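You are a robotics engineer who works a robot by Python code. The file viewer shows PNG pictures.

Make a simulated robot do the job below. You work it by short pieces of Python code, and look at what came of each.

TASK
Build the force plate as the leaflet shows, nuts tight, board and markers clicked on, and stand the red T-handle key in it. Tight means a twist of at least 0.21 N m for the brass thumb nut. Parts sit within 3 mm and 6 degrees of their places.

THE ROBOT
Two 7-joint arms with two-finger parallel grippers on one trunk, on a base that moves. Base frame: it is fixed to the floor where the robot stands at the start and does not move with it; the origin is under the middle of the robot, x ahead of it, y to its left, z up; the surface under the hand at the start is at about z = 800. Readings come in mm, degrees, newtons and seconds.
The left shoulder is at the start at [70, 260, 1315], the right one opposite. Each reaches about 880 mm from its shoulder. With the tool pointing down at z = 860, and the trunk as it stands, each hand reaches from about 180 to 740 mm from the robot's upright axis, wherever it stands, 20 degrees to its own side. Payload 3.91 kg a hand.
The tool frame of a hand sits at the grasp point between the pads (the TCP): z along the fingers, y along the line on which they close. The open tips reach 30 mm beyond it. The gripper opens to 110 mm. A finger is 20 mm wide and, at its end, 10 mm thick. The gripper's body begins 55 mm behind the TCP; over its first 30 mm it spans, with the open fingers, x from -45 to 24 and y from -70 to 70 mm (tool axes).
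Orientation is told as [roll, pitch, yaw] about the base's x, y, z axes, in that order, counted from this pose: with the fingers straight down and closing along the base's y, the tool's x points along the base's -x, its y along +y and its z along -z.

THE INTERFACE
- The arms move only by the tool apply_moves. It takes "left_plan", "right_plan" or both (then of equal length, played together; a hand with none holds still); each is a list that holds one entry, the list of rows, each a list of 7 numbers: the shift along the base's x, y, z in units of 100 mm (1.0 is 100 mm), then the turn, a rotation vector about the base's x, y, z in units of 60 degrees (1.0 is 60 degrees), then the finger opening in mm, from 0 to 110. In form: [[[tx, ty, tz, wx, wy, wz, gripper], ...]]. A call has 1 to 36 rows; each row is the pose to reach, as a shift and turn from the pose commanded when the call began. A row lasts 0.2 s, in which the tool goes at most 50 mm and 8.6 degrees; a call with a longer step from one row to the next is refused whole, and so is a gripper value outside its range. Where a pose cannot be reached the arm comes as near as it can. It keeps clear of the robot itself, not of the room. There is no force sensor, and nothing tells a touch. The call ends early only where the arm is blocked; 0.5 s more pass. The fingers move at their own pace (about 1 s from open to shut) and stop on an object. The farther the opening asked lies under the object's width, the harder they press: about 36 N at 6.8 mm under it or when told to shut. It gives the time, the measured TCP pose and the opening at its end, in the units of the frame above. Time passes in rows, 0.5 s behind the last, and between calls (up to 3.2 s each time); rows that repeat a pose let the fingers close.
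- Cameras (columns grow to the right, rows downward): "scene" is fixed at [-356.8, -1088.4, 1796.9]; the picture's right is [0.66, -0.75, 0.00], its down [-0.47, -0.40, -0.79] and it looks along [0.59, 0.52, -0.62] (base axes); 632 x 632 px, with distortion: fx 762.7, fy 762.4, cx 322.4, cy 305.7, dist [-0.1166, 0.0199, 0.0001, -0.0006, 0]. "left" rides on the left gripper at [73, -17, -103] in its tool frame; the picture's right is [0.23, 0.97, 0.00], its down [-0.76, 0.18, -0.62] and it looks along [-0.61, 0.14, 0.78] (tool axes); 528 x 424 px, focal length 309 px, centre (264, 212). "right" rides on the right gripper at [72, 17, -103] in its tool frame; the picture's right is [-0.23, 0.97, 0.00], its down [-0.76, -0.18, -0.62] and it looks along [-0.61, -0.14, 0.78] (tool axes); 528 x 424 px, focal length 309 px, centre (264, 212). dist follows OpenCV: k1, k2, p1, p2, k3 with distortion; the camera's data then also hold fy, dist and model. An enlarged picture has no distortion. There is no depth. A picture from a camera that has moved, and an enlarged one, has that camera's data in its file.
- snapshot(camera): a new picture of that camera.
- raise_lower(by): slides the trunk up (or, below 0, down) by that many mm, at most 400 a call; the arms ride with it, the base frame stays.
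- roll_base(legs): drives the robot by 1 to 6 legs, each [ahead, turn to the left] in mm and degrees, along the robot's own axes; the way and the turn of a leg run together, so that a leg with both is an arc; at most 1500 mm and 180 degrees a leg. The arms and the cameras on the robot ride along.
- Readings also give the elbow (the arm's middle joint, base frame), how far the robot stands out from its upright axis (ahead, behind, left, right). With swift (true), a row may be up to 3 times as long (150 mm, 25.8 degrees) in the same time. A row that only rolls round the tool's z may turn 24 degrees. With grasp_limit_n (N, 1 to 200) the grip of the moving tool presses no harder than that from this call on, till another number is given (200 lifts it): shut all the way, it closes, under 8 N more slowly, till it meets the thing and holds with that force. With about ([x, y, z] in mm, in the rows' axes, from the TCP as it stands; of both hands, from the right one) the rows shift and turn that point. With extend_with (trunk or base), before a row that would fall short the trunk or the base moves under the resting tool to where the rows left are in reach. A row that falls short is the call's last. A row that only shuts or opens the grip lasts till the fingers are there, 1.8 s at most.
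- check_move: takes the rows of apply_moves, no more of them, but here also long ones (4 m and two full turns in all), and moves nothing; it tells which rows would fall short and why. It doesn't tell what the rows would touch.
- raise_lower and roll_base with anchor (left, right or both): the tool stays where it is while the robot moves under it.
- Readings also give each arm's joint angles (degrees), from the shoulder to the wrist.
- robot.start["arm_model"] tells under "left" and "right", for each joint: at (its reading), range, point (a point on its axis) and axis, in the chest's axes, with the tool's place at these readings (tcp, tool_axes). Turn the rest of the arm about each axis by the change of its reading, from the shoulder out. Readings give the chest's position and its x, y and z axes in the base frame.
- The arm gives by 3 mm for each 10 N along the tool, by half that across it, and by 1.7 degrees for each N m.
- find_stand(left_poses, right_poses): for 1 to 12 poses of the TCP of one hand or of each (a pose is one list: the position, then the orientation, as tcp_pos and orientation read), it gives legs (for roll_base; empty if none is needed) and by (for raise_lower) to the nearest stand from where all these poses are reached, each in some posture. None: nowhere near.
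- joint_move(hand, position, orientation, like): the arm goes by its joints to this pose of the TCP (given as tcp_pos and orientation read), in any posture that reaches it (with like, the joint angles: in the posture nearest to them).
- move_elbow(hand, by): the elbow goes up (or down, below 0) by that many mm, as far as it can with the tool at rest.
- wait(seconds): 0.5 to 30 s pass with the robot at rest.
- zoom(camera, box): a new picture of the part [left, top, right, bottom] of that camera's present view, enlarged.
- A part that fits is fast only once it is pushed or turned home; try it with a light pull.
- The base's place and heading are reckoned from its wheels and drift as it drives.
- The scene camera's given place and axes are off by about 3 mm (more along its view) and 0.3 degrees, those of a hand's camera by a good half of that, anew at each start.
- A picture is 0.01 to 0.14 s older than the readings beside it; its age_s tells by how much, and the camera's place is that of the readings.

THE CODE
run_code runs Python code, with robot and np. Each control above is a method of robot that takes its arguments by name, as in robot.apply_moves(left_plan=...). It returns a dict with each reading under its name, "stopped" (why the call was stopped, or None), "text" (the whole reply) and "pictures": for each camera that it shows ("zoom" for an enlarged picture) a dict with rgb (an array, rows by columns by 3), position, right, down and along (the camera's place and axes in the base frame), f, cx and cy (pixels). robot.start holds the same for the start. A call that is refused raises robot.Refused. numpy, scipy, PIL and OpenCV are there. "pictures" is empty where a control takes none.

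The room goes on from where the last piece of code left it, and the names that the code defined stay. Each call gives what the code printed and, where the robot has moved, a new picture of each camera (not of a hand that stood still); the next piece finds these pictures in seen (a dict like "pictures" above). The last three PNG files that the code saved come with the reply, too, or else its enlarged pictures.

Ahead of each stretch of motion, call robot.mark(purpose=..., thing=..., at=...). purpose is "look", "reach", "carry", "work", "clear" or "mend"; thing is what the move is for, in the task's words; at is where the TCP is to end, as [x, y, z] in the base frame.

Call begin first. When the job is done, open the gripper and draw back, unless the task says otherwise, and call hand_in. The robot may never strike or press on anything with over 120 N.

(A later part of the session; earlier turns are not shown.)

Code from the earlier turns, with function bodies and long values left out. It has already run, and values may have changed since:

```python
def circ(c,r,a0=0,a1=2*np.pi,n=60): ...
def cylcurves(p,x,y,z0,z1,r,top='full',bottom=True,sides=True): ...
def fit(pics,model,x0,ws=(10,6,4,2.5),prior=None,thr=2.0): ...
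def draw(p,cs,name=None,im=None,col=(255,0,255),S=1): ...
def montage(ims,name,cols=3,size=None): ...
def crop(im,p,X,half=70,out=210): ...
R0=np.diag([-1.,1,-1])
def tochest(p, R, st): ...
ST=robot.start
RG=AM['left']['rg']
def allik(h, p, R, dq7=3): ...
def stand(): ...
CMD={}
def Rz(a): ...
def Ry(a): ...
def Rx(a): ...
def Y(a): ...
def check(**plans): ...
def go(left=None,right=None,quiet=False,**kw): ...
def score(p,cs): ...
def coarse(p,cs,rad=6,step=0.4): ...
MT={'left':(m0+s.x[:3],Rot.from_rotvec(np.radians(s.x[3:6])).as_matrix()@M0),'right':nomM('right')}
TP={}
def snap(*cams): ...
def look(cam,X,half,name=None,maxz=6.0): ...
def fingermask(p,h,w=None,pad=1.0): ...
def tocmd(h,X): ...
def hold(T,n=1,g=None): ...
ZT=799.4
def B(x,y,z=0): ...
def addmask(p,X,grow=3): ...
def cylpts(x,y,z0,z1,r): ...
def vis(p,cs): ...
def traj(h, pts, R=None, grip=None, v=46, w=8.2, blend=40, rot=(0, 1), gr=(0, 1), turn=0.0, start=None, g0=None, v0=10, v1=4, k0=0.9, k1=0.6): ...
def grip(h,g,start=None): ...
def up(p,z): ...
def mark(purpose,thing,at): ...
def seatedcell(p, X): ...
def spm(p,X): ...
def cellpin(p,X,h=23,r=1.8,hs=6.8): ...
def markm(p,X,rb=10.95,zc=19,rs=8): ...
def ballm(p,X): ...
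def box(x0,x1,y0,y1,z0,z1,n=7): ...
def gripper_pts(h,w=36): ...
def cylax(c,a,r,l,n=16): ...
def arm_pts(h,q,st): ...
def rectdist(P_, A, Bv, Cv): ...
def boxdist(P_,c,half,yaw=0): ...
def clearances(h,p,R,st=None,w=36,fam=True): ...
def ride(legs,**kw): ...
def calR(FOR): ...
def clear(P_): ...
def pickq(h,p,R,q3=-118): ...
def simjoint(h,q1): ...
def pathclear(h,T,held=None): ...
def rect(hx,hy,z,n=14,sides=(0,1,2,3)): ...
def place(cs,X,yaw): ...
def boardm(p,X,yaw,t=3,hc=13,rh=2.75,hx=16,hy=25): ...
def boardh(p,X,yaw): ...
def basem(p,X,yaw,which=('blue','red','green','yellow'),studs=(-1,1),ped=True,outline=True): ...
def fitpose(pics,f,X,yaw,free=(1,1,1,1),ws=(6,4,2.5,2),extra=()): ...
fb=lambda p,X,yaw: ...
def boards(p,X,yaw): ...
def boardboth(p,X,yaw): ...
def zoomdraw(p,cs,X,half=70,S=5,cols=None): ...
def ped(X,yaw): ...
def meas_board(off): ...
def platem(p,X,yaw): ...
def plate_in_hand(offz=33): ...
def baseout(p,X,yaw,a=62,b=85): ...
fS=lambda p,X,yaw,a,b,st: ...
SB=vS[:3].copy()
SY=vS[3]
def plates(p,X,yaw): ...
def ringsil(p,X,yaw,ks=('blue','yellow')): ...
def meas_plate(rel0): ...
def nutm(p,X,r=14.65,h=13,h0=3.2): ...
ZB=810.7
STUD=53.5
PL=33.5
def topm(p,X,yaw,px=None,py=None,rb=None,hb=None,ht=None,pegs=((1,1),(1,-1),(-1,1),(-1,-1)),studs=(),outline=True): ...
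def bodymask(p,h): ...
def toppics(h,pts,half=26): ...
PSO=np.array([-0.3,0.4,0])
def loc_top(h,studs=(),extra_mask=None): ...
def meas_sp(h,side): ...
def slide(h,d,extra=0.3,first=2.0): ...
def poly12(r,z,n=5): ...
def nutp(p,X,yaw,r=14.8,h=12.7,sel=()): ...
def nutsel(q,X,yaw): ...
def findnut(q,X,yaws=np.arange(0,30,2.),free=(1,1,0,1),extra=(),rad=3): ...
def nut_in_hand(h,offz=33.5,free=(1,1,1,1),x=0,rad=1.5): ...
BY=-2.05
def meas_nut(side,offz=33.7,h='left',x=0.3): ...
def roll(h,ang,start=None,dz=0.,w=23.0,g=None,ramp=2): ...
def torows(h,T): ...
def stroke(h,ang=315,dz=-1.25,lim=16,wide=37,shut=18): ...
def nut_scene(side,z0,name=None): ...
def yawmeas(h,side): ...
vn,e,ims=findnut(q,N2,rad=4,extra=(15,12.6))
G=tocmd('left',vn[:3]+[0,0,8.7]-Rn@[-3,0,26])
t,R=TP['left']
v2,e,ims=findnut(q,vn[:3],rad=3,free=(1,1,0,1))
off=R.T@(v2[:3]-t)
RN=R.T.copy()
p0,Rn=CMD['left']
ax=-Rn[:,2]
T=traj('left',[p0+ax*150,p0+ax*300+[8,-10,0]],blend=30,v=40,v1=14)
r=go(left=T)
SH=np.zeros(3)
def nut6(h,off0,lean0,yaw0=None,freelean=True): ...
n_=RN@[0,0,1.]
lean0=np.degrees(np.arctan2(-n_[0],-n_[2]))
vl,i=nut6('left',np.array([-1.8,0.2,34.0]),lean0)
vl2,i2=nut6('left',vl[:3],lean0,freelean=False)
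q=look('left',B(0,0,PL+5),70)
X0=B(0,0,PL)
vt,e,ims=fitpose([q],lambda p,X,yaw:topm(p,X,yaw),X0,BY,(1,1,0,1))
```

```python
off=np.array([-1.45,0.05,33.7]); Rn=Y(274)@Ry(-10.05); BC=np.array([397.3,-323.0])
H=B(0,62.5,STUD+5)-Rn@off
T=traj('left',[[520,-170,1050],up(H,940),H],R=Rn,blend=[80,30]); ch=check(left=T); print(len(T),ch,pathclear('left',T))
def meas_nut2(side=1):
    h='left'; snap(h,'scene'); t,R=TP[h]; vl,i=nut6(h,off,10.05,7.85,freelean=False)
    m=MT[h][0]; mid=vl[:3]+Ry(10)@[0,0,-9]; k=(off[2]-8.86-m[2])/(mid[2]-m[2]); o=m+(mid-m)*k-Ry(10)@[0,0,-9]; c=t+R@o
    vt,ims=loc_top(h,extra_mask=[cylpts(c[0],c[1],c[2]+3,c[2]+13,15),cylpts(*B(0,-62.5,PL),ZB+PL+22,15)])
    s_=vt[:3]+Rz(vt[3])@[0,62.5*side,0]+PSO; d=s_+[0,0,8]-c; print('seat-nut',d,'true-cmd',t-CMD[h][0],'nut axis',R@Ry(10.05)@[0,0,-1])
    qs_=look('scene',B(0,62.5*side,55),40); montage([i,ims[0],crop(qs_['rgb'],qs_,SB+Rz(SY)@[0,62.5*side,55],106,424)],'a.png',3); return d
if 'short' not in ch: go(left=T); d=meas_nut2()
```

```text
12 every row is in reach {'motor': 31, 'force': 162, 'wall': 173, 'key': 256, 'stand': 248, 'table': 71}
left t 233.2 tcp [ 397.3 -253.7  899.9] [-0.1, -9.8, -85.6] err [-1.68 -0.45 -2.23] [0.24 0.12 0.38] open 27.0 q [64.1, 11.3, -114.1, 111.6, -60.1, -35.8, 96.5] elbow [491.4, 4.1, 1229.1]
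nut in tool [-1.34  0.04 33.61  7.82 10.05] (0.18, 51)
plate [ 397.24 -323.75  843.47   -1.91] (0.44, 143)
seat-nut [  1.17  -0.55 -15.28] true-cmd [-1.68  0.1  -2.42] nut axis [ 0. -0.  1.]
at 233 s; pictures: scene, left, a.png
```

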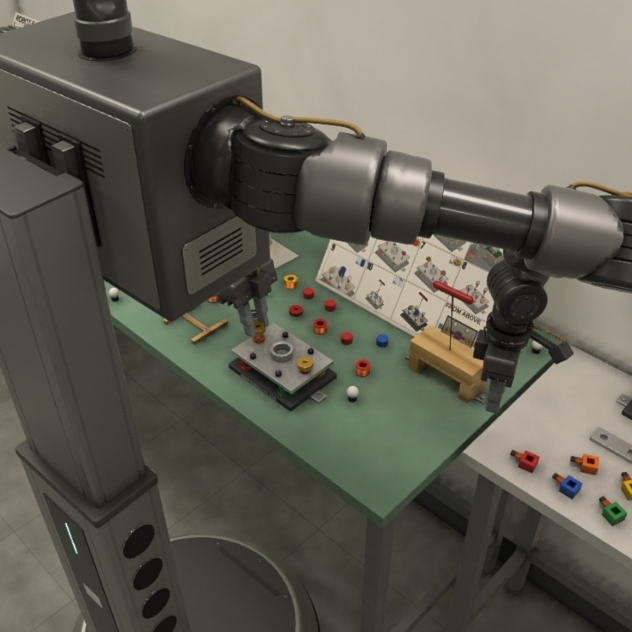

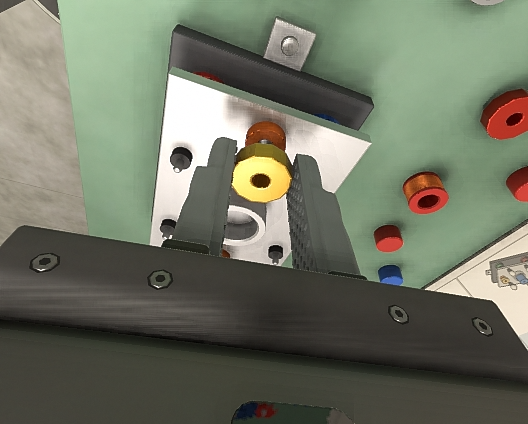

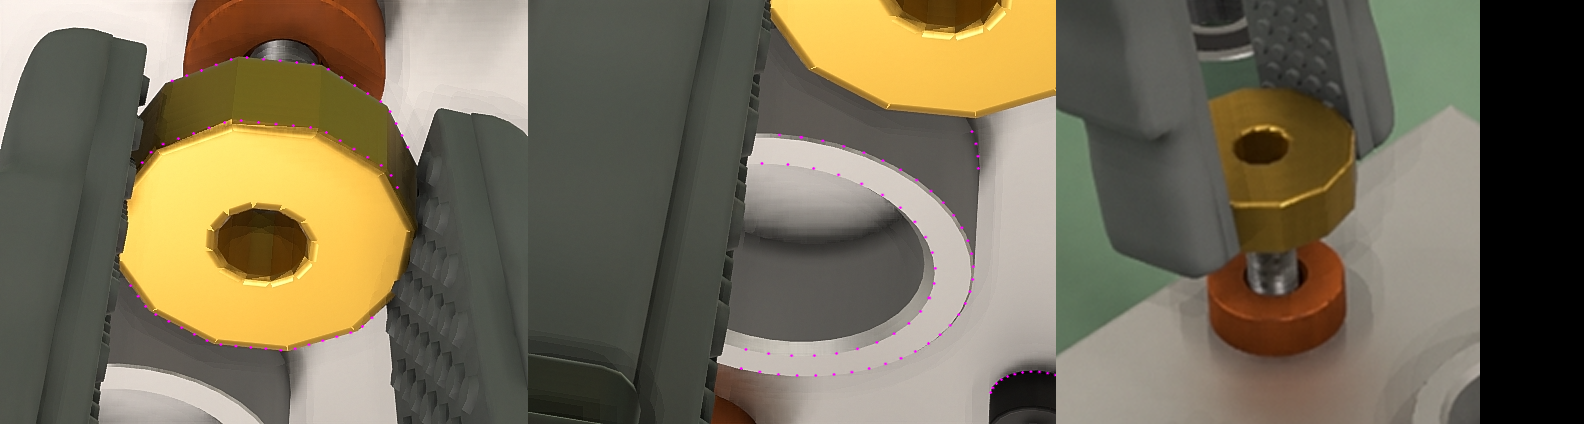

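```python
def meas_nut2(dz0,side=1):
    h='left'; snap(h,'scene'); t,R=TP[h]; vl,i=nut6(h,off,10.05,7.85,freelean=False)
    m=MT[h][0]; mid=vl[:3]+Ry(10)@[0,0,-9]; k=(off[2]-8.86-m[2])/(mid[2]-m[2]); o=m+(mid-m)*k-Ry(10)@[0,0,-9]; c=t+R@o
    Xs=SB+Rz(SY)@[0,62.5*side,PL+8]; qs_=look('scene',Xs+[0,0,15],40)
    qh=fingermask(look(h,c-[0,0,dz0+3],22),h); addmask(qh,cylpts(c[0],c[1],c[2]+3,c[2]+13,15.1),2)
    def f(p,rel,_):
        if p['cam']=='scene':
            X=Xs+rel; ph=np.arctan2(p['position'][1]-X[1],p['position'][0]-X[0]); return [circ(X+[0,0,13.6],4.3,n=50),circ(X+[0,0,13.6],14.7,ph-0.3,ph+1.9,30)]
        X=c-rel; return cylcurves(p,X[0],X[1],X[2]-7.7,X[2]-0.3,11)+cylcurves(p,X[0],X[1],X[2]+0.5,X[2]+6,4.0,top=None,bottom=False)
    r0=np.array([0,0,dz0]); r0[:2]-=coarse(qh,f(qh,r0,0),3)
    r_,e,ims=fitpose([qh,qs_],f,r0,0,(1,1,1,0),ws=(8,6,4,2.5,2)); print('nut-seat',r_[:3],e,'true-cmd',t-CMD[h][0])
    montage([ims[0],zoomdraw(qs_,[f(qs_,r_[:3],0)],Xs+[0,0,15],70,3)],'a.png',2); return -r_[:3]
d=meas_nut2(15.3)
```

```text
nut in tool [-1.36  0.06 33.65  7.64 10.05] (0.19, 53)
nut-seat [-1.06 -0.1  14.  ] (0.18, 133) true-cmd [-1.68  0.1  -2.42]
at 233 s; pictures: a.png
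```

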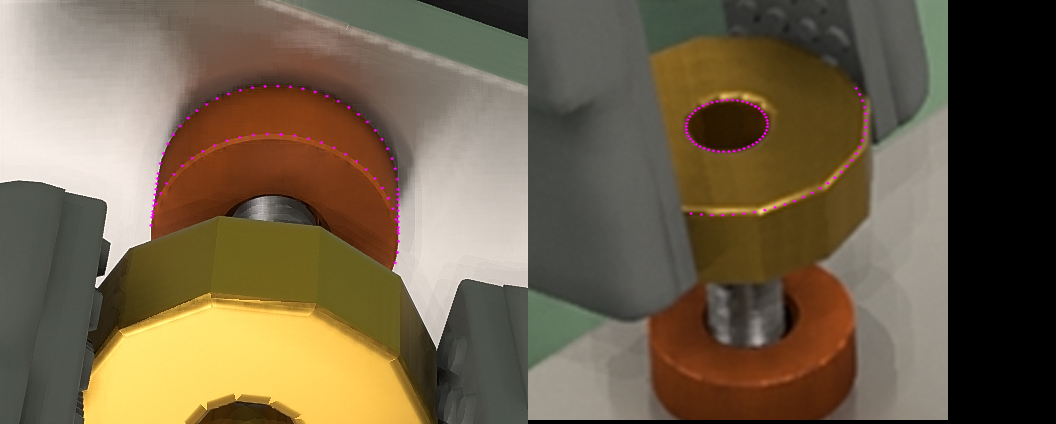

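```python
p0=CMD['left'][0]; go(left=traj('left',[p0+[0.7,0,-1.0],p0+[0.7,0,-9.2]],v=2.5,v0=1.2,k0=0.4,v1=2,blend=0.6)); d=meas_nut2(6.3)
```

```text
left t 234.6 tcp [ 400.1 -253.4  891.4] [-0.1, -9.9, -85.6] err [ 0.42 -0.15 -1.53] [0.14 0.11 0.38] open 27.0 q [63.1, 11.5, -114.3, 110.2, -58.9, -36.1, 94.7] elbow [487.6, 5.2, 1221.0]
nut in tool [-1.38  0.05 33.79  7.76 10.05] (0.12, 51)
nut-seat [-0.26  0.16  5.39] (0.23, 102) true-cmd [-0.46 -0.17 -1.  ]
at 235 s; pictures: scene, left, a.png
```

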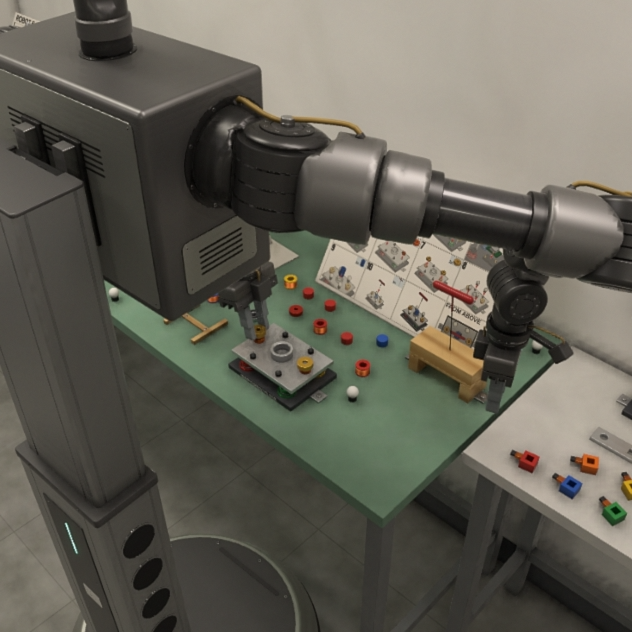

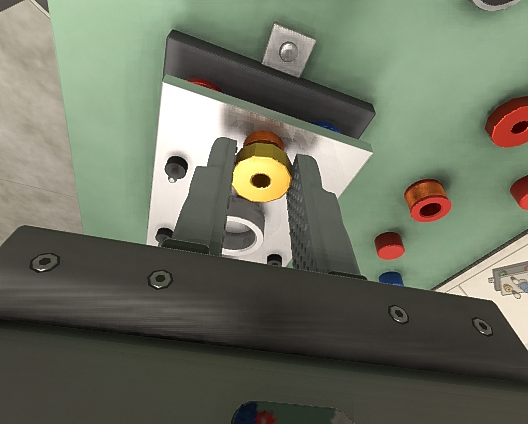

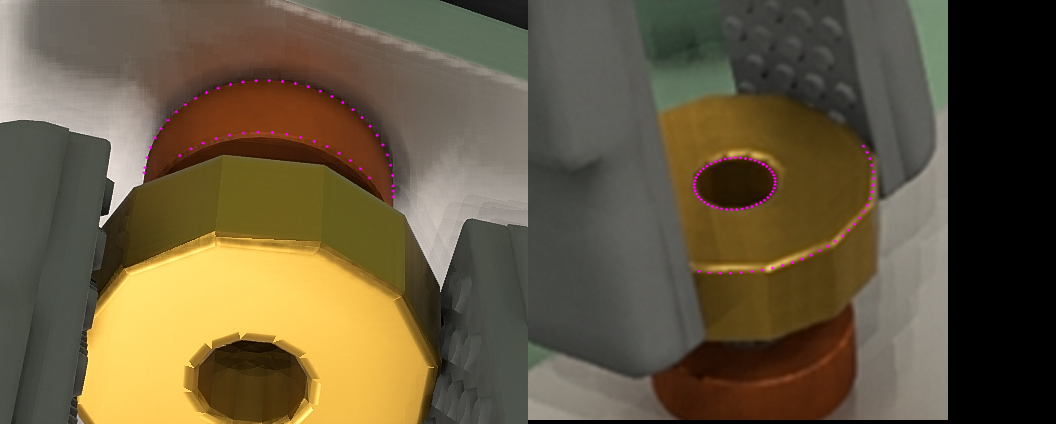

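```python
p0,Rn=CMD['left']; cn=p0+Rn@off+[0.1,-0.1,0]; G=cn+[0,0,33.6]
T=grip('left',38); T+=traj('left',[G],R=Y(319),start=T[-1],v=10); T+=grip('left',18,start=T[-1]); T+=[(G-[0,0,2.0],Y(319),18.)]; T+=roll('left',-315,start=T[-1],dz=-0.6)
print(len(T),check(left=T)); mark('work','second brass thumb nut',G); r=go(left=T,grasp_limit_n=16)
z,i2,i3=nut_scene(1,5.3); snap('left'); v,o,i4,q=nut_in_hand('left',33,(1,1,0,1),x=0.5); montage([i3,i4],'a.png',2)
```

```text
25 every row is in reach
left t 241.4 tcp [ 399.5 -260.   890.2] [-0.3, -0.2, 4.1] err [-0.84  0.64 -0.8 ] [-0.29 -0.22  0.1 ] open 27.7 q [75.1, -5.0, -131.6, 106.6, -54.3, -25.3, -158.0] elbow [515.3, -97.0, 1284.5]
nut above seat (scene) 5.23 (0.23, 87)
nut [ 398.45 -259.97  858.17   -3.12] (0.19, 51) off [ 1.09  0.05 33.  ] dyaw -7.18
at 241 s; pictures: scene, left, a.png
```

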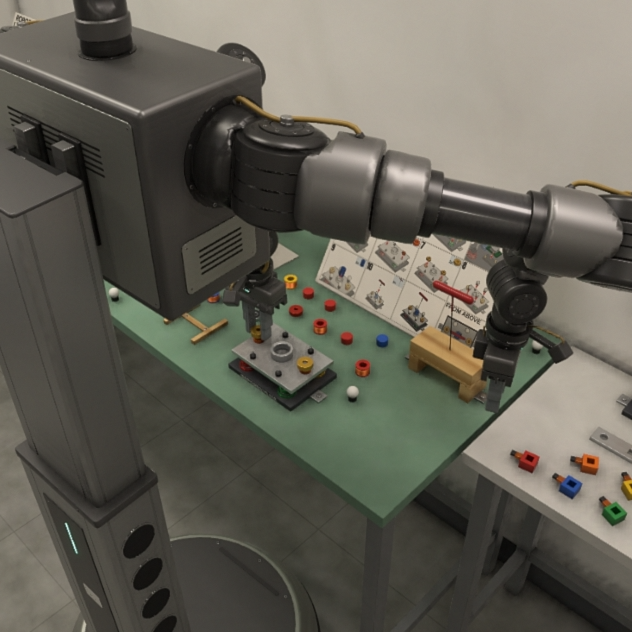

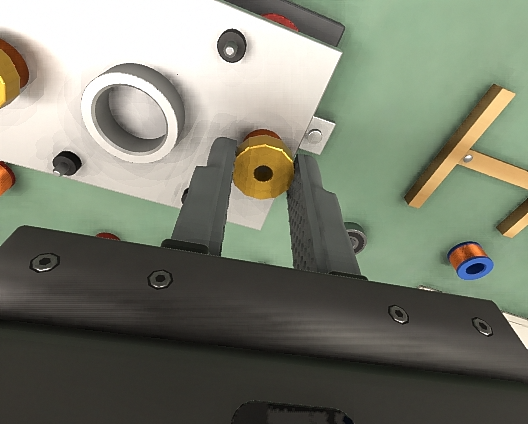

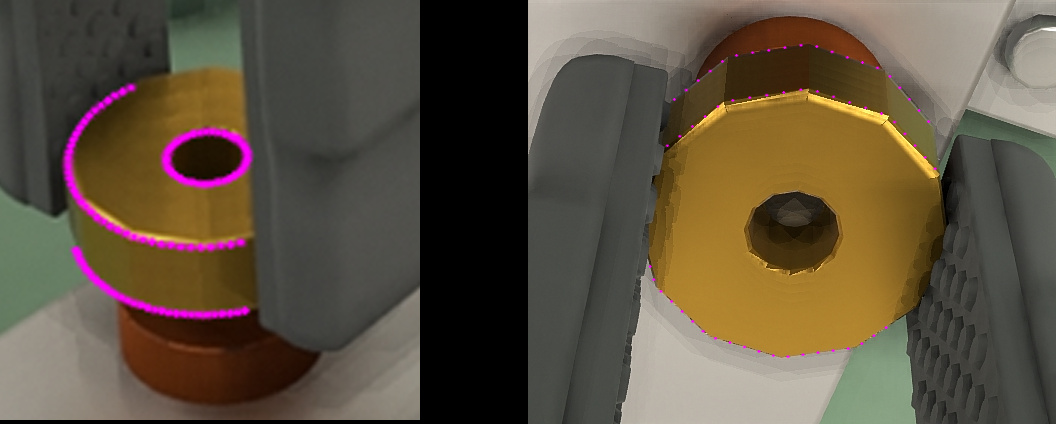

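```python
ims=[]
for k in range(4):
    r=stroke('left',dz=-1.0); z2,i2,i3=nut_scene(1,z-1.05); snap('left'); v,o,i4,q=nut_in_hand('left',32,(1,1,0,1),x=0.8); ims+=[q['rgb']]
    dz=z-z2; z=z2; print('sank',round(dz,2))
    if dz<0.8 or r['stopped'] or ST['left_opening']>28.3: break
montage(ims+[i2],'a.png',3)
```

```text
left t 249.8 tcp [ 398.5 -259.7  889. ] [-0.2, -0.2, 4.2] err [-1.84  0.94 -1.  ] [-0.19 -0.21  0.2 ] open 27.7 q [74.6, -4.9, -131.2, 106.1, -54.9, -25.3, -158.3] elbow [512.0, -98.7, 1283.6]
nut above seat (scene) 4.18 (0.29, 91)
nut [ 397.53 -260.29  857.09   11.65] (0.34, 44) off [ 1.1  0.  32. ] dyaw 7.56
sank 1.05
left t 258.8 tcp [ 398.6 -260.   887.8] [-0.2, 0.1, 3.9] err [-1.74  0.64 -1.2 ] [-0.21  0.09 -0.1 ] open 27.7 q [74.5, -4.8, -131.1, 106.0, -54.7, -25.3, -158.9] elbow [512.7, -94.3, 1282.3]
nut above seat (scene) 3.05 (0.27, 82)
nut [ 398.39 -260.37  855.82   -3.82] (0.16, 46) off [ 0.21  0.06 32.  ] dyaw -7.77
sank 1.13
left t 267.4 tcp [ 398.5 -259.3  886.9] [-0.3, 0.0, 3.8] err [-1.84  1.34 -1.1 ] [-0.3  -0.02 -0.2 ] open 27.7 q [73.7, -4.3, -130.4, 105.9, -55.5, -26.0, -159.4] elbow [514.3, -92.5, 1278.1]
nut above seat (scene) 1.93 (0.15, 79)
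nut [ 398.47 -259.35  855.04   11.44] (0.13, 47) off [-0.39  0.05 32.  ] dyaw 7.53
sank 1.12
left t 276.3 tcp [ 398.2 -259.9  885.9] [0.0, 0.0, 4.2] err [-2.14  0.74 -1.1 ] [0.  0.  0.2] open 29.1 q [73.3, -4.3, -130.2, 105.1, -55.8, -25.6, -159.5] elbow [512.8, -94.3, 1274.4]
nut above seat (scene) 1.32 (0.3, 83)
nut [ 398.98 -259.77  854.07    2.51] (0.31, 52) off [-0.74  0.21 32.  ] dyaw -1.59
sank 0.61
at 276 s; pictures: scene, left, a.png
```

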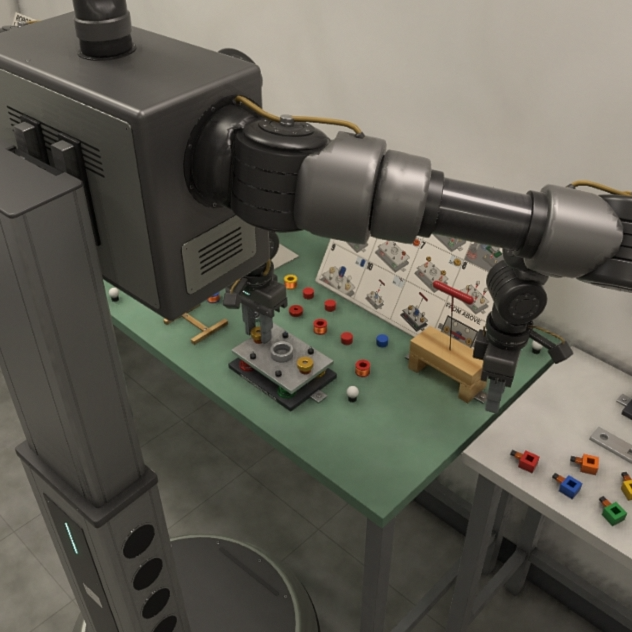

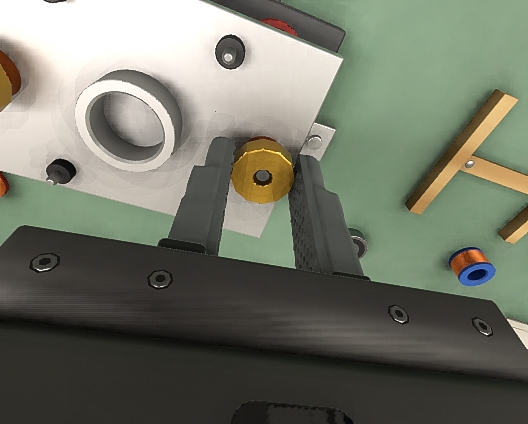

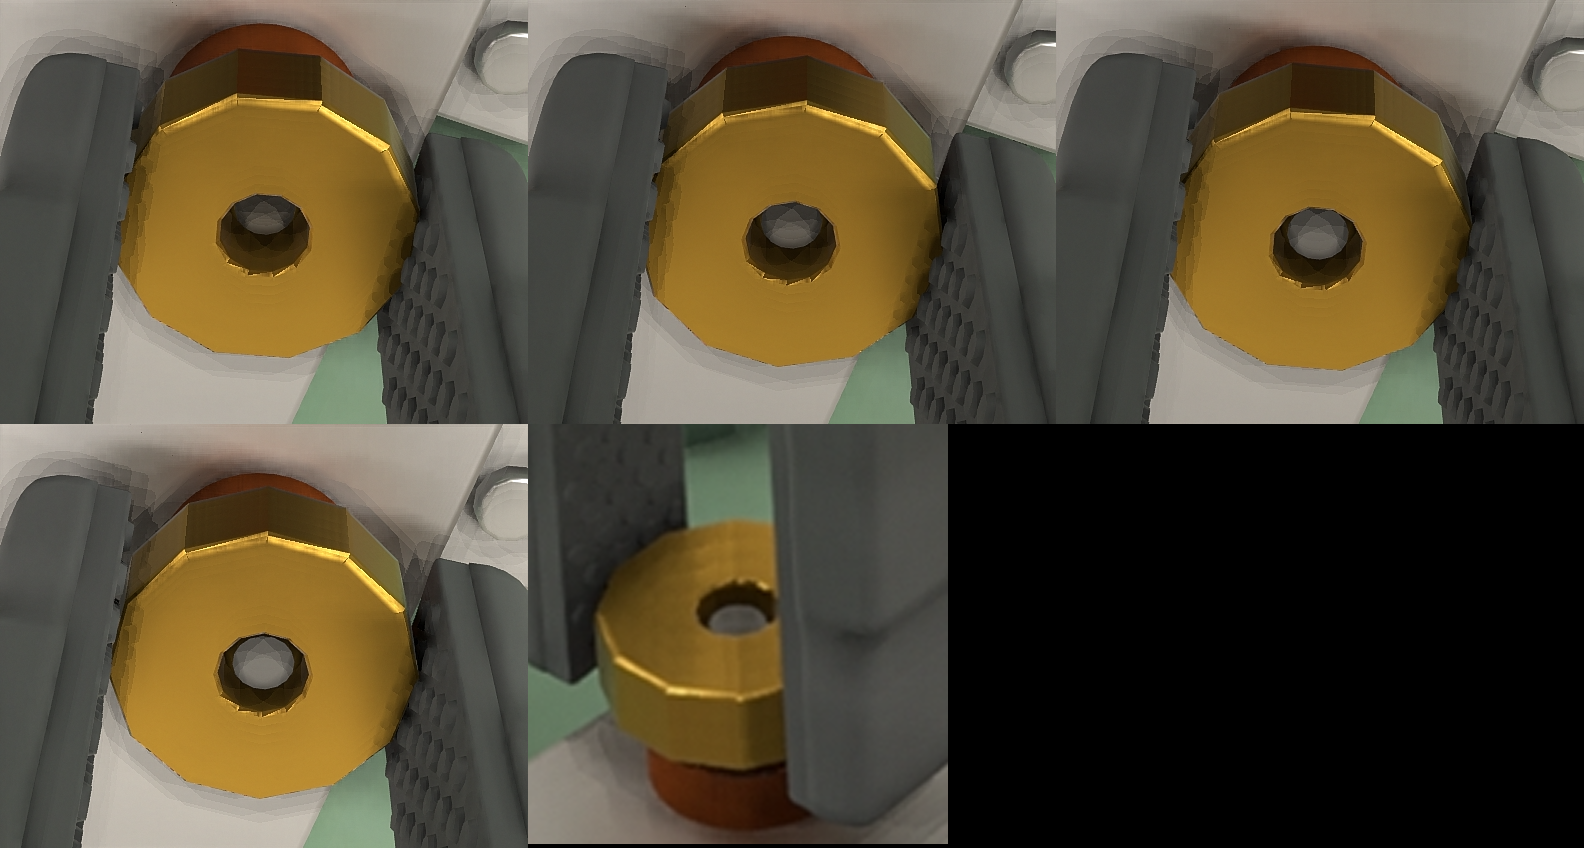

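```python
import inspect
snap('scene','left')
a,b=yawmeas('left',1)
montage([a,b],'ym.png') if 'montage' in globals() else None
print(ST['left_joints'] if 'left_joints' in ST else [k for k in ST])
```

```text
cmd 4.00 tool-plate 6.42 lag 2.42 | reading lag 0.20 | nut-plate 6.6 open 29.1 (0.33, 379) (0.47, 31)
['stopped', 'text', 'clock', 'left_tcp_pos', 'left_orientation', 'left_opening', 'left_joint angles', 'left_elbow', 'right_tcp_pos', 'right_orientation', 'right_opening', 'right_joint angles', 'right_elbow', "left joints allow a turn about the tool's z of", 'trunk travel left (down, up)', 'robot x, y, heading', 'stands out', 'chest position', 'chest axes', 'pictures']
at 276 s; pictures: ym.png
```

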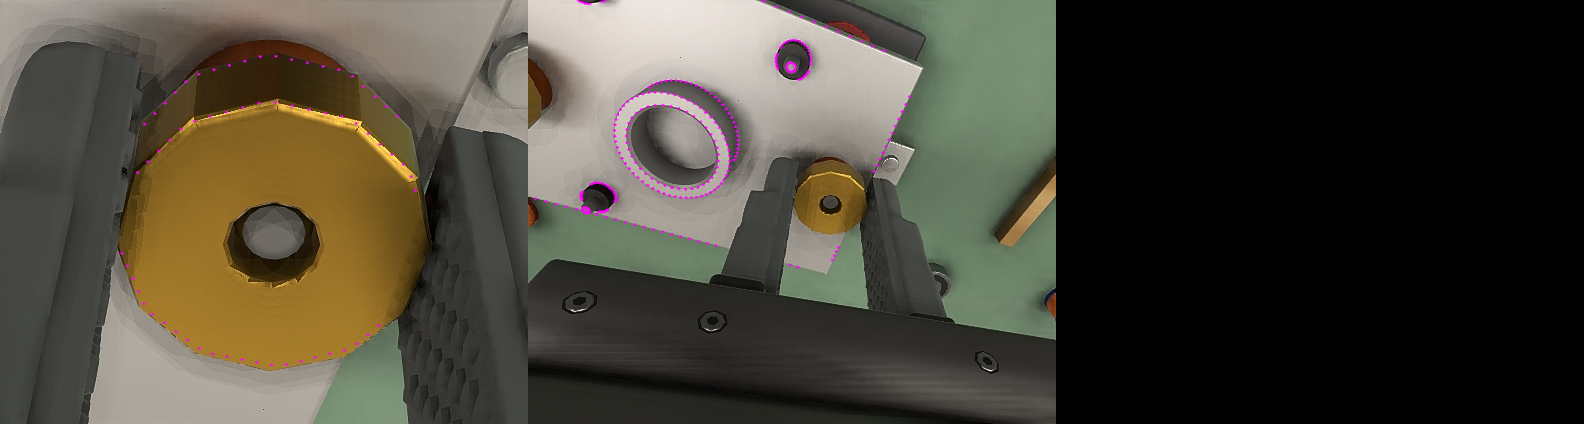

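```python
print(ST["left joints allow a turn about the tool's z of"], ST['left_joint angles'])
print(ST['text'])
print(check(left=roll('left',-6,w=3)))
```

```text
[20.0, -340.0] [73.3, -4.3, -130.2, 105.1, -55.8, -25.6, -159.5]
clock: 276.3
left_tcp_pos: [398.2, -259.9, 885.9]
left_orientation: [0.0, 0.0, 4.2]
left_opening: 29.1
left_joint angles: [73.3, -4.3, -130.2, 105.1, -55.8, -25.6, -159.5]
left_elbow: [512.8, -94.3, 1274.4]
right_tcp_pos: [481.7, -720.0, 956.4]
right_orientation: [0.1, 0.1, 110.3]
right_opening: 37.6
right_joint angles: [79.1, 61.4, -117.0, 111.8, -57.2, -17.8, 27.3]
right_elbow: [372.2, -884.6, 1348.7]
left joints allow a turn about the tool's z of: [20.0, -340.0]
trunk travel left (down, up): [-912.0, 28.0]
robot x, y, heading: [93.6, -308.9, 1.4]
stands out: [498.0, 284.0, 324.0, 658.0]
chest position: [93.2, -310.4, 1402.7]
chest axes: [[0.9998, 0.0208, 0.0001], [-0.0208, 0.9998, -0.0002], [-0.0001, 0.0002, 1.0]]
every row is in reach
at 276 s; pictures: scene
```

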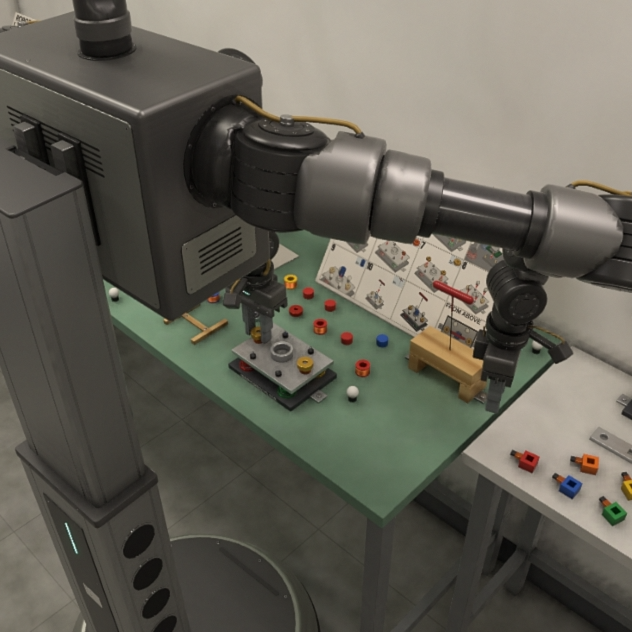

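```python
mark('work','brass thumb nut',CMD['left'][0])
T=hold(grip('left',18),2); T+=roll('left',-5,start=T[-1],w=3)
go(left=T,grasp_limit_n=28)
a,b=yawmeas('left',1); montage([a,b],'ym.png',cols=2)
```

```text
left t 277.9 tcp [ 397.7 -259.8  886. ] [-0.1, 0.0, -1.0] err [-2.64  0.84 -1.  ] [-0.1  0.  -0. ] open 27.9 q [73.7, -4.6, -131.0, 105.4, -55.0, -25.7, -164.3] elbow [509.8, -95.4, 1279.8]
cmd -1.00 tool-plate 1.15 lag 2.15 | reading lag 0.00 | nut-plate 6.8 open 27.9 (0.41, 414) (0.54, 30)
at 278 s; pictures: scene, left, ym.png
```

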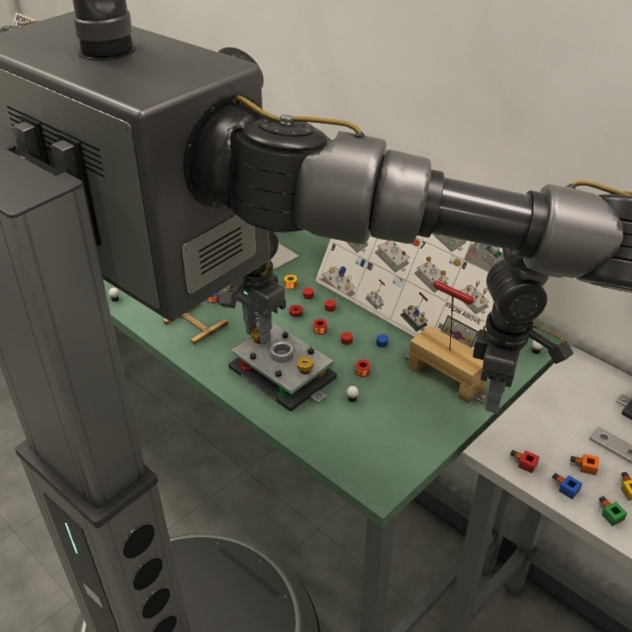

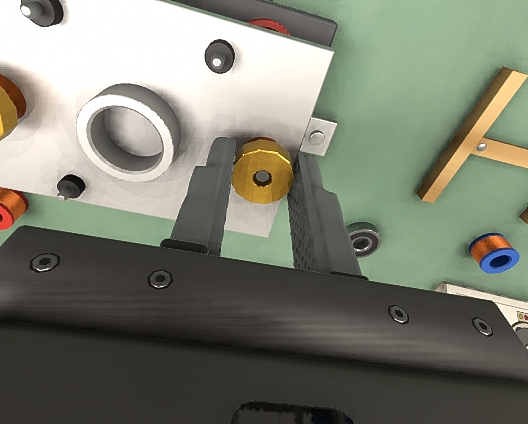

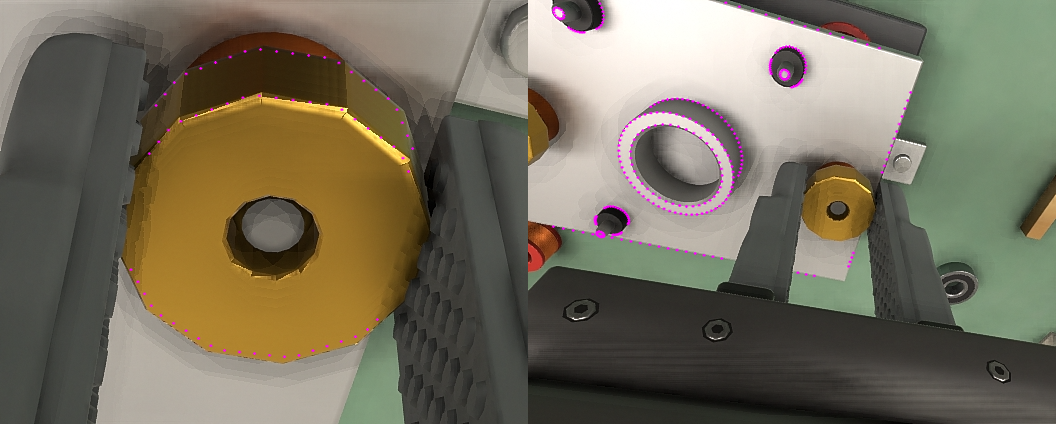

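```python
T=grip('left',37); T+=roll('left',28.5,start=T[-1]); T+=grip('left',18,start=T[-1])
go(left=T,grasp_limit_n=24)
a,b=yawmeas('left',1)
go(left=roll('left',-6,w=3))
a2,b2=yawmeas('left',1); montage([a,a2],'ym.png',cols=2)
```

```text
left t 280.3 tcp [ 398.8 -260.3  887.2] [0.0, -0.1, 27.5] err [-1.54  0.34  0.2 ] [ 0.05 -0.09 -0.  ] open 28.8 q [71.4, -2.6, -126.7, 105.1, -59.6, -26.9, -137.1] elbow [509.0, -82.4, 1266.3]
cmd 27.50 tool-plate 29.43 lag 1.93 | reading lag 0.00 | nut-plate 6.2 open 28.8 (0.38, 408) (0.36, 30)
left t 281.3 tcp [ 397.2 -259.7  887.9] [0.0, -0.1, 22.3] err [-3.14  0.94  0.9 ] [ 0.04 -0.09  0.8 ] open 28.7 q [71.8, -2.9, -127.4, 105.3, -58.9, -26.8, -142.0] elbow [511.4, -86.2, 1267.2]
cmd 21.50 tool-plate 24.31 lag 2.81 | reading lag 0.80 | nut-plate 8.2 open 28.7 (0.42, 395) (0.46, 25)
at 281 s; pictures: scene, left, ym.png
```

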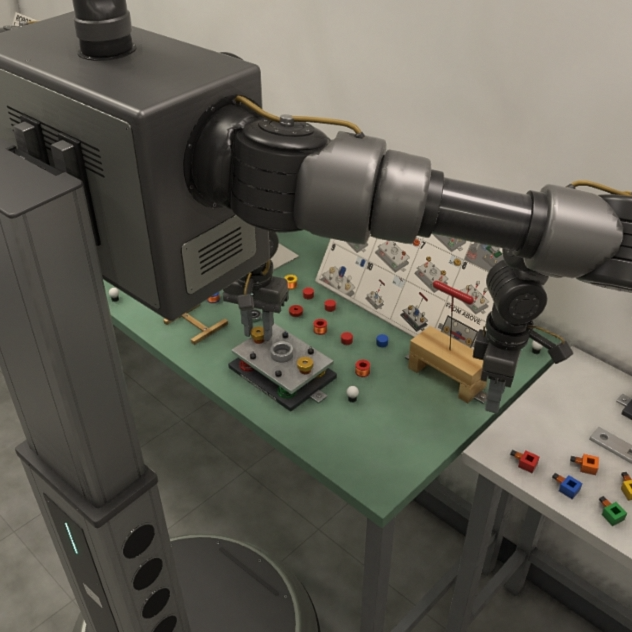

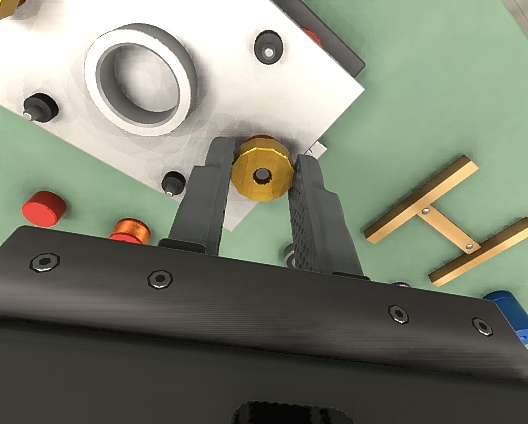

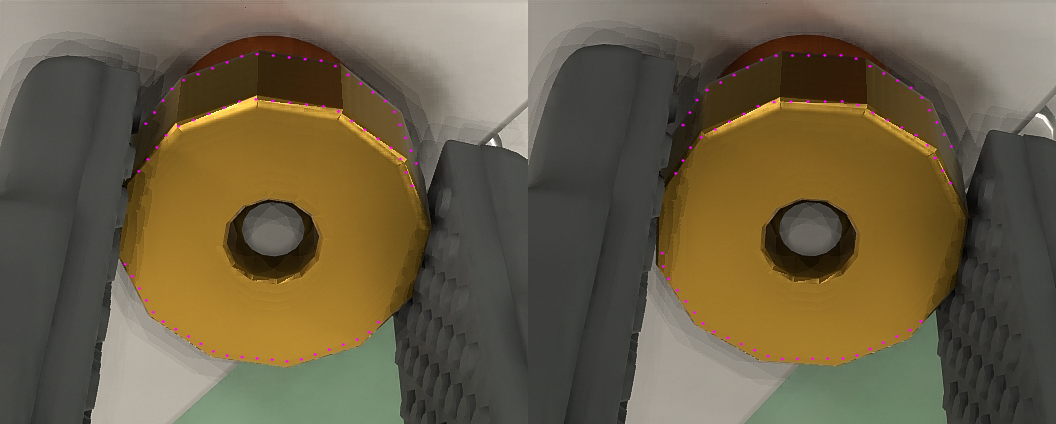

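```python
print(stand(),SH)
```

```text
[93.3, -310.6, np.float64(1.1803621497403847), 1402.7] [0. 0. 0.]
at 281 s; pictures: none, as the robot has not moved
```

```python
s=stand(); stF=tuple([s[0]+128,s[1]+3,s[2]+0.5]+list(s[3:]))
print(stF)
for yaw in (-2,20,45,87,267):
    for lean in (0,5):
        R=Ry(-lean)@Y(yaw); c=np.array([805.5,104.5,ZT+19]); p=c-R[:,2]*17
        print('m4 yaw',yaw,'lean',lean,p.round(),R[:,2].round(2)); clearances('left',p,R,stF,36)
```

```text
(221.3, -307.6, np.float64(1.6803621497403847), 1402.7)
m4 yaw -2 lean 0 [806. 104. 835.] [ 0.  0. -1.]
  gripper {'motor': 66, 'wall': 24, 'table': 6}
   [  70.   20. -143.   38.  -33.   27.  129.] 4 {'motor': 43, 'wall': 14}
   [  66.   20. -128.   31.  -44.   22.  115.] 19 {'motor': 46, 'wall': 17}
   [ 40.  17.  -1.  33. -41. -69.  25.] 31 {'motor': -1, 'wall': 18}
m4 yaw -2 lean 5 [804. 104. 835.] [ 0.09  0.   -1.  ]
  gripper {'motor': 61, 'wall': 31, 'table': 5}
   [  72.   24. -141.   48.  -28.   17.  131.] 5 {'motor': 31, 'wall': 32}
   [  63.   27. -107.   39.  -48.    4.  105.] 35 {'motor': 36, 'wall': 39}
   [ 35.  18.  -0.  42. -44. -67.  29.] 39 {'motor': -1, 'wall': 34}
m4 yaw 20 lean 0 [806. 104. 835.] [ 0.  0. -1.]
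  gripper {'motor': 78, 'wall': 5, 'table': 6}
   [  70.   20. -143.   38.  -33.   27.  151.] 4 {'motor': 43, 'wall': 14}
   [  66.   20. -128.   31.  -44.   22.  137.] 19 {'motor': 46, 'wall': 17}
   [ 40.  17.  -1.  33. -41. -69.  47.] 31 {'motor': -1, 'wall': 18}
m4 yaw 20 lean 5 [804. 104. 835.] [ 0.09  0.   -1.  ]
  gripper {'motor': 72, 'wall': 12, 'table': 4}
   [  72.   24. -141.   48.  -28.   17.  153.] 5 {'motor': 31, 'wall': 32}
   [  63.   27. -107.   39.  -48.    4.  127.] 35 {'motor': 36, 'wall': 39}
   [ 35.  18.  -0.  42. -44. -67.  51.] 39 {'motor': -1, 'wall': 34}
m4 yaw 45 lean 0 [806. 104. 835.] [ 0.  0. -1.]
  gripper {'wall': -4, 'table': 6}
   [  68.   20. -133.   34.  -40.   24.  167.] 5 {'motor': 44, 'wall': 16}
   [  65.   19. -123.   28.  -47.   21.  157.] 15 {'motor': 45, 'wall': 19}
   [ 39.  17.  -0.  34. -40. -70.  71.] 31 {'motor': -1, 'wall': 18}
m4 yaw 45 lean 5 [804. 104. 835.] [ 0.09  0.   -1.  ]
  gripper {'wall': 2, 'table': 3}
   [  69.   26. -128.   45.  -37.   13.  167.] 5 {'motor': 38, 'wall': 34}
   [ 61.  27. -97.  37. -52.  -1. 145.] 27 {'motor': 35, 'wall': 42}
   [ 35.  18.  -1.  41. -44. -66.  77.] 39 {'motor': -1, 'wall': 34}
m4 yaw 87 lean 0 [806. 104. 835.] [ 0.  0. -1.]
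  gripper {'wall': 8, 'table': 6}
   [  70.   20. -142.   37.  -33.   26. -143.] 5 {'motor': 43, 'wall': 14}
   [  67.   20. -129.   31.  -43.   23. -155.] 17 {'motor': 45, 'wall': 17}
   [ 39.  17.  -0.  34. -40. -70. 113.] 31 {'motor': -1, 'wall': 18}
m4 yaw 87 lean 5 [804. 104. 835.] [ 0.09  0.   -1.  ]
  gripper {'wall': 16, 'table': 3}
   [  72.   23. -143.   48.  -27.   17. -139.] 4 {'motor': 30, 'wall': 32}
   [  66.   26. -117.   42.  -43.    9. -159.] 13 {'motor': 37, 'wall': 36}
   [ 35.  18.  -1.  41. -44. -66. 119.] 39 {'motor': -1, 'wall': 34}
m4 yaw 267 lean 0 [806. 104. 835.] [ 0.  0. -1.]
  gripper {'wall': 8, 'table': 6}
   [  70.   20. -142.   37.  -33.   26.   37.] 5 {'motor': 43, 'wall': 14}
   [  67.   20. -129.   31.  -43.   23.   25.] 18 {'motor': 45, 'wall': 17}
   [ 39.  17.  -0.  34. -40. -70. -67.] 31 {'motor': -1, 'wall': 18}
m4 yaw 267 lean 5 [804. 104. 835.] [ 0.09  0.   -1.  ]
  gripper {'wall': 16, 'table': 3}
   [  72.   23. -143.   48.  -27.   17.   41.] 4 {'motor': 30, 'wall': 32}
   [  64.   27. -109.   40.  -47.    5.   15.] 36 {'motor': 36, 'wall': 39}
   [ 35.  18.  -1.  41. -44. -66. -61.] 39 {'motor': -1, 'wall': 34}
at 281 s; pictures: none, as the robot has not moved
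```

```python
def minclr(h,p,R,st,w=36):
    pc,Rc=tochest(p,R,st); Q,E,W5,m=allik(h,pc,Rc,4); k=(Q[:,5]>-75)&(Q[:,2]<-60)&(Q[:,1]<100)&(m>6)
    g=clear(gripper_pts(h,w)@R.T+p); g.pop('table')
    if not k.any(): return g,None,None
    Q=Q[k];m=m[k]; i=m.argmax(); a=clear(arm_pts(h,Q[i],st)); return g,a,Q[i]
c3=np.array([772.5,-658,ZT+19]); out=[]
for yaw in range(0,360,15):
    for lean in(-14,-10,10,14):
        R=Rz(yaw)@Ry(lean)@R0; p=c3-R[:,2]*17
        g,a,q=minclr('right',p,R,stF)
        if a is not None: out.append((min(min(g.values()),min(a.values())),yaw,lean,{k:int(v) for k,v in g.items() if v<60},{k:int(v) for k,v in a.items() if v<60},q.round()))
for o in sorted(out,key=lambda o:-o[0])[:14]: print(round(o[0]),o[1:])
print()
for yaw in (60,75,90,105,120):
  for lx,ly in((8,6),(10,8),(10,4),(12,0),(12,6)):
    R=Ry(-ly)@Rx(lx)@Y(yaw); p=c3-R[:,2]*17; g,a,q=minclr('right',p,R,stF)
    print(yaw,lx,ly,R[:,2].round(2),{k:int(v) for k,v in g.items() if v<60},a and {k:int(v) for k,v in a.items() if v<60},None if q is None else q.round())
```

```text
8 (30, -10, {'force': 8, 'wall': 8}, {'force': 19, 'wall': 42}, array([  62.,   39., -106.,   68.,  -41.,   -8.,   89.]))
8 (30, -14, {'force': 7, 'wall': 13}, {'force': 29, 'wall': 55}, array([  58.,   42., -100.,   70.,  -38.,  -11.,   85.]))
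8 (255, 14, {'force': 32, 'wall': 7}, {'force': 49, 'wall': 24}, array([  62.,   38., -107.,   59.,  -40.,    8., -139.]))
7 (240, 14, {'force': 27, 'wall': 6}, {'force': 45, 'wall': 36}, array([  59.,   41., -100.,   63.,  -41.,    0., -127.]))
6 (255, 10, {'force': 33, 'wall': 6}, {'force': 34, 'wall': 20}, array([  65.,   36., -112.,   60.,  -41.,    7., -135.]))
6 (45, -14, {'force': 11, 'wall': 5}, {'force': 38, 'wall': 47}, array([ 58.,  42., -99.,  67., -39.,  -5.,  69.]))
5 (15, -10, {'force': 4, 'wall': 19}, {'force': 12, 'wall': 46}, array([  62.,   39., -106.,   69.,  -41.,  -12.,  105.]))
5 (15, -14, {'force': 4, 'wall': 24}, {'force': 21}, array([ 58.,  42., -99.,  72., -39., -16., 101.]))
4 (345, -14, {'force': 7, 'wall': 29, 'stand': 58}, {'force': 3}, array([ 57.,  39., -97.,  73., -44., -25., 133.]))
4 (90, -10, {'force': 27, 'wall': 3}, {'force': 40, 'wall': 12}, array([  63.,   35., -106.,   55.,  -47.,    8.,   25.]))
4 (75, -14, {'force': 21, 'wall': 3}, {'force': 51, 'wall': 25}, array([  60.,   38., -100.,   58.,  -44.,    6.,   37.]))
3 (90, -14, {'force': 32, 'wall': 3}, {'force': 54, 'wall': 11}, array([  63.,   35., -109.,   54.,  -44.,   14.,   25.]))
3 (270, 10, {'force': 21, 'wall': 3}, {'force': 35, 'wall': 10}, array([  67.,   34., -119.,   57.,  -39.,   12., -147.]))
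3 (270, 14, {'force': 23, 'wall': 2}, {'force': 49, 'wall': 9}, array([  67.,   34., -121.,   56.,  -36.,   18., -147.]))

60 8 6 [ 0.1   0.14 -0.98] {'force': 13, 'wall': 1} {'force': 29, 'wall': 33} [  62.   39. -105.   64.  -42.   -2.   57.]
60 10 8 [ 0.14  0.17 -0.98] {'force': 14, 'wall': 3} {'force': 38, 'wall': 40} [ 59.  41. -99.  65. -41.  -3.  53.]
60 10 4 [ 0.07  0.17 -0.98] {'force': 18, 'wall': -1} {'force': 36, 'wall': 25} [  63.   38. -107.   61.  -42.    4.   57.]
60 12 0 [ 0.    0.21 -0.98] {'force': 23, 'wall': -7} {'force': 48, 'wall': 12} [  62.   35. -104.   54.  -47.    9.   53.]
60 12 6 [ 0.1   0.21 -0.97] {'force': 17, 'wall': 1} {'force': 44, 'wall': 32} [  60.   40. -101.   62.  -42.    2.   53.]
75 8 6 [ 0.1   0.14 -0.98] {'force': 12, 'wall': 7} {'force': 29, 'wall': 33} [  61.   39. -103.   64.  -43.   -2.   41.]
75 10 8 [ 0.14  0.17 -0.98] {'force': 14, 'wall': 10} {'force': 37, 'wall': 39} [  61.   40. -105.   66.  -39.   -2.   41.]
75 10 4 [ 0.07  0.17 -0.98] {'force': 15, 'wall': 4} {'force': 36, 'wall': 25} [  62.   38. -106.   61.  -43.    3.   41.]
75 12 0 [ 0.    0.21 -0.98] {'force': 20, 'wall': -1} {'force': 46, 'wall': 11} [  63.   35. -109.   55.  -44.   11.   41.]
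75 12 6 [ 0.1   0.21 -0.97] {'force': 18, 'wall': 7} {'force': 44, 'wall': 33} [ 59.  40. -99.  62. -43.   1.  37.]
90 8 6 [ 0.1   0.14 -0.98] {'force': 23, 'wall': 13} {'force': 29, 'wall': 33} [  60.   39. -102.   64.  -44.   -3.   25.]
90 10 8 [ 0.14  0.17 -0.98] {'force': 26, 'wall': 15} {'force': 37, 'wall': 39} [  60.   41. -103.   66.  -40.   -2.   25.]
90 10 4 [ 0.07  0.17 -0.98] {'force': 26, 'wall': 10} {'force': 36, 'wall': 26} [  61.   38. -104.   61.  -44.    2.   25.]
90 12 0 [ 0.    0.21 -0.98] {'force': 29, 'wall': 3} {'force': 47, 'wall': 11} [  63.   35. -107.   54.  -45.   11.   25.]
90 12 6 [ 0.1   0.21 -0.97] {'force': 28, 'wall': 13} {'force': 43, 'wall': 32} [  61.   40. -105.   63.  -40.    3.   25.]
105 8 6 [ 0.1   0.14 -0.98] {'force': 36, 'wall': 10} {'force': 29, 'wall': 32} [  63.   38. -107.   64.  -41.   -1.   13.]
105 10 8 [ 0.14  0.17 -0.98] {'force': 38, 'wall': 13} {'force': 37, 'wall': 40} [  59.   41. -101.   65.  -41.   -3.    9.]
105 10 4 [ 0.07  0.17 -0.98] {'force': 39, 'wall': 7} {'force': 37, 'wall': 26} [  61.   38. -102.   60.  -45.    2.    9.]
105 12 0 [ 0.    0.21 -0.98] {'force': 43, 'wall': 0} {'force': 47, 'wall': 12} [  62.   35. -106.   54.  -46.   10.    9.]
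105 12 6 [ 0.1   0.21 -0.97] {'force': 42, 'wall': 10} {'force': 44, 'wall': 32} [  60.   40. -103.   62.  -41.    2.    9.]
120 8 6 [ 0.1   0.14 -0.98] {'force': 40, 'wall': 11} {'force': 29, 'wall': 33} [  62.   39. -105.   64.  -42.   -2.   -3.]
120 10 8 [ 0.14  0.17 -0.98] {'force': 41, 'wall': 14} {'force': 38, 'wall': 40} [ 59.  41. -99.  65. -41.  -3.  -7.]
120 10 4 [ 0.07  0.17 -0.98] {'force': 44, 'wall': 8} {'force': 36, 'wall': 25} [  63.   38. -107.   61.  -42.    4.   -3.]
120 12 0 [ 0.    0.21 -0.98] {'force': 49, 'wall': 2} {'force': 48, 'wall': 12} [  62.   35. -104.   54.  -47.    9.   -7.]
120 12 6 [ 0.1   0.21 -0.97] {'force': 45, 'wall': 11} {'force': 44, 'wall': 32} [  60.   40. -101.   62.  -42.    2.   -7.]
at 281 s; pictures: none, as the robot has not moved
```

```python
c4=np.array([805.5,104.5,ZT+19]); c3=np.array([772.5,-658,ZT+19])
s=stand()
def torear(p,R):
    Rr=Rz(s[2]-stF[2]); return Rr@(p-[stF[0],stF[1],0])+[s[0],s[1],0],Rr@R
for yaw in (92,267):
    R4=Ry(-4)@Y(yaw); p4=c4-R4[:,2]*17; top4=p4+[-22,0,305]
    pr,Rr_=torear(top4,R4); pg,_=torear(p4,R4); pm,_=torear(p4+[-8,0,100],R4)
    p0=CMD['left'][0]
    T=grip('left',38); T+=traj('left',[up(p0,950),[470,-150,1080],[570,0,1140],pr],R=Rr_,turn=yaw-22,start=T[-1],rot=(0.08,1),blend=60)
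    T2=traj('left',[pm,pg],start=T[-1])
    print(yaw,len(T),len(T2),pr.round(),pathclear('left',T))
    TT=(T+T2); TT=TT[::2]+[TT[-1]]
    print(check(left=TT))
print(RG)
```

```text
92 17 11 [ 658.   97. 1140.] {'motor': 45, 'force': 229, 'wall': 160, 'key': 240, 'stand': 225, 'table': 57}
every row is in reach
267 34 11 [ 658.   97. 1140.] {'motor': 45, 'force': 229, 'wall': 161, 'key': 240, 'stand': 225, 'table': 57}
every row is in reach
[[ -66.  170.]
 [ -23.  147.]
 [-147.  147.]
 [   2.  144.]
 [ -84.   84.]
 [-115.  115.]
 [-172.  172.]]
at 281 s; pictures: scene
```

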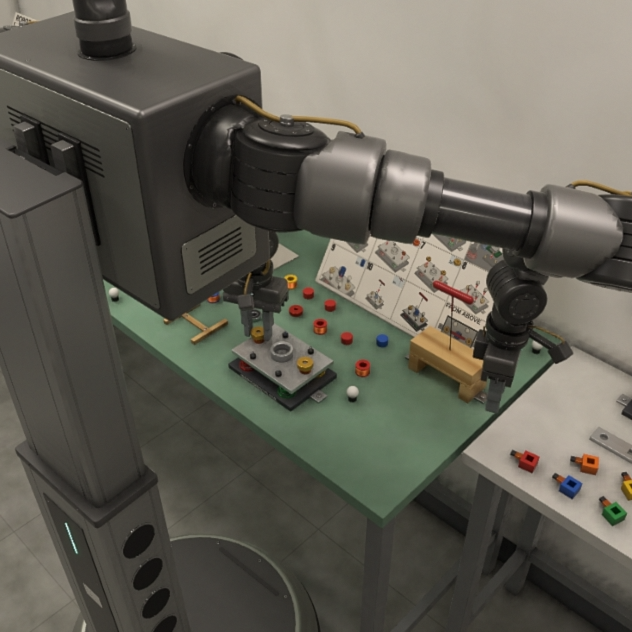

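```python
R4=Ry(-4)@Y(92); p4=c4-R4[:,2]*17; top4=p4+[-22,0,305]; pr,Rr_=torear(top4,R4); p0=CMD['left'][0]
mark('clear','brass thumb nut',up(p0,950))
go(left=grip('left',38),grasp_limit_n=200,quiet=True)
mark('reach','white marker',p4)
T=traj('left',[up(p0,950),[470,-150,1080],[570,0,1140],pr],R=Rr_,turn=70,grip=36.,rot=(0.08,0.8),blend=60)
T=[(p,R,38.) for p,R,g in T]
go(left=T)
r=ride([[128,0.5]]); print(r['stopped'])
snap('scene','left','right')
```

```text
left t 285.7 tcp [ 655.6   96.4 1139. ] [-4.3, 0.4, 91.5] err [-2.29 -0.19 -1.36] [-0.25 -0.31  0.01] open 38.0 q [107.8, 44.3, -122.0, 89.8, -67.2, 9.9, -134.9] elbow [430.7, 201.1, 1473.1]
stand [ 217.5 -307.9    1.7 1399.1]
left t 287.7 tcp [ 776.6  104.2 1139.5] [-4.4, 0.2, 92.2] err [-0.72  0.06 -0.43] [-0.05 -0.4   0.17] open 38.0 q [107.8, 44.1, -122.1, 89.6, -67.4, 10.0, -134.9] elbow [557.9, 207.9, 1473.3]
right t 287.7 tcp [ 612.1 -711.9  958.3] [-0.1, 0.1, 110.9] err [2.19 0.18 0.3 ] [-0.06 -0.13  0.07] open 37.6 q [79.6, 61.6, -116.9, 112.3, -57.7, -17.6, 27.6] elbow [505.2, -878.0, 1347.4]
None
at 288 s; pictures: scene, right, left
```

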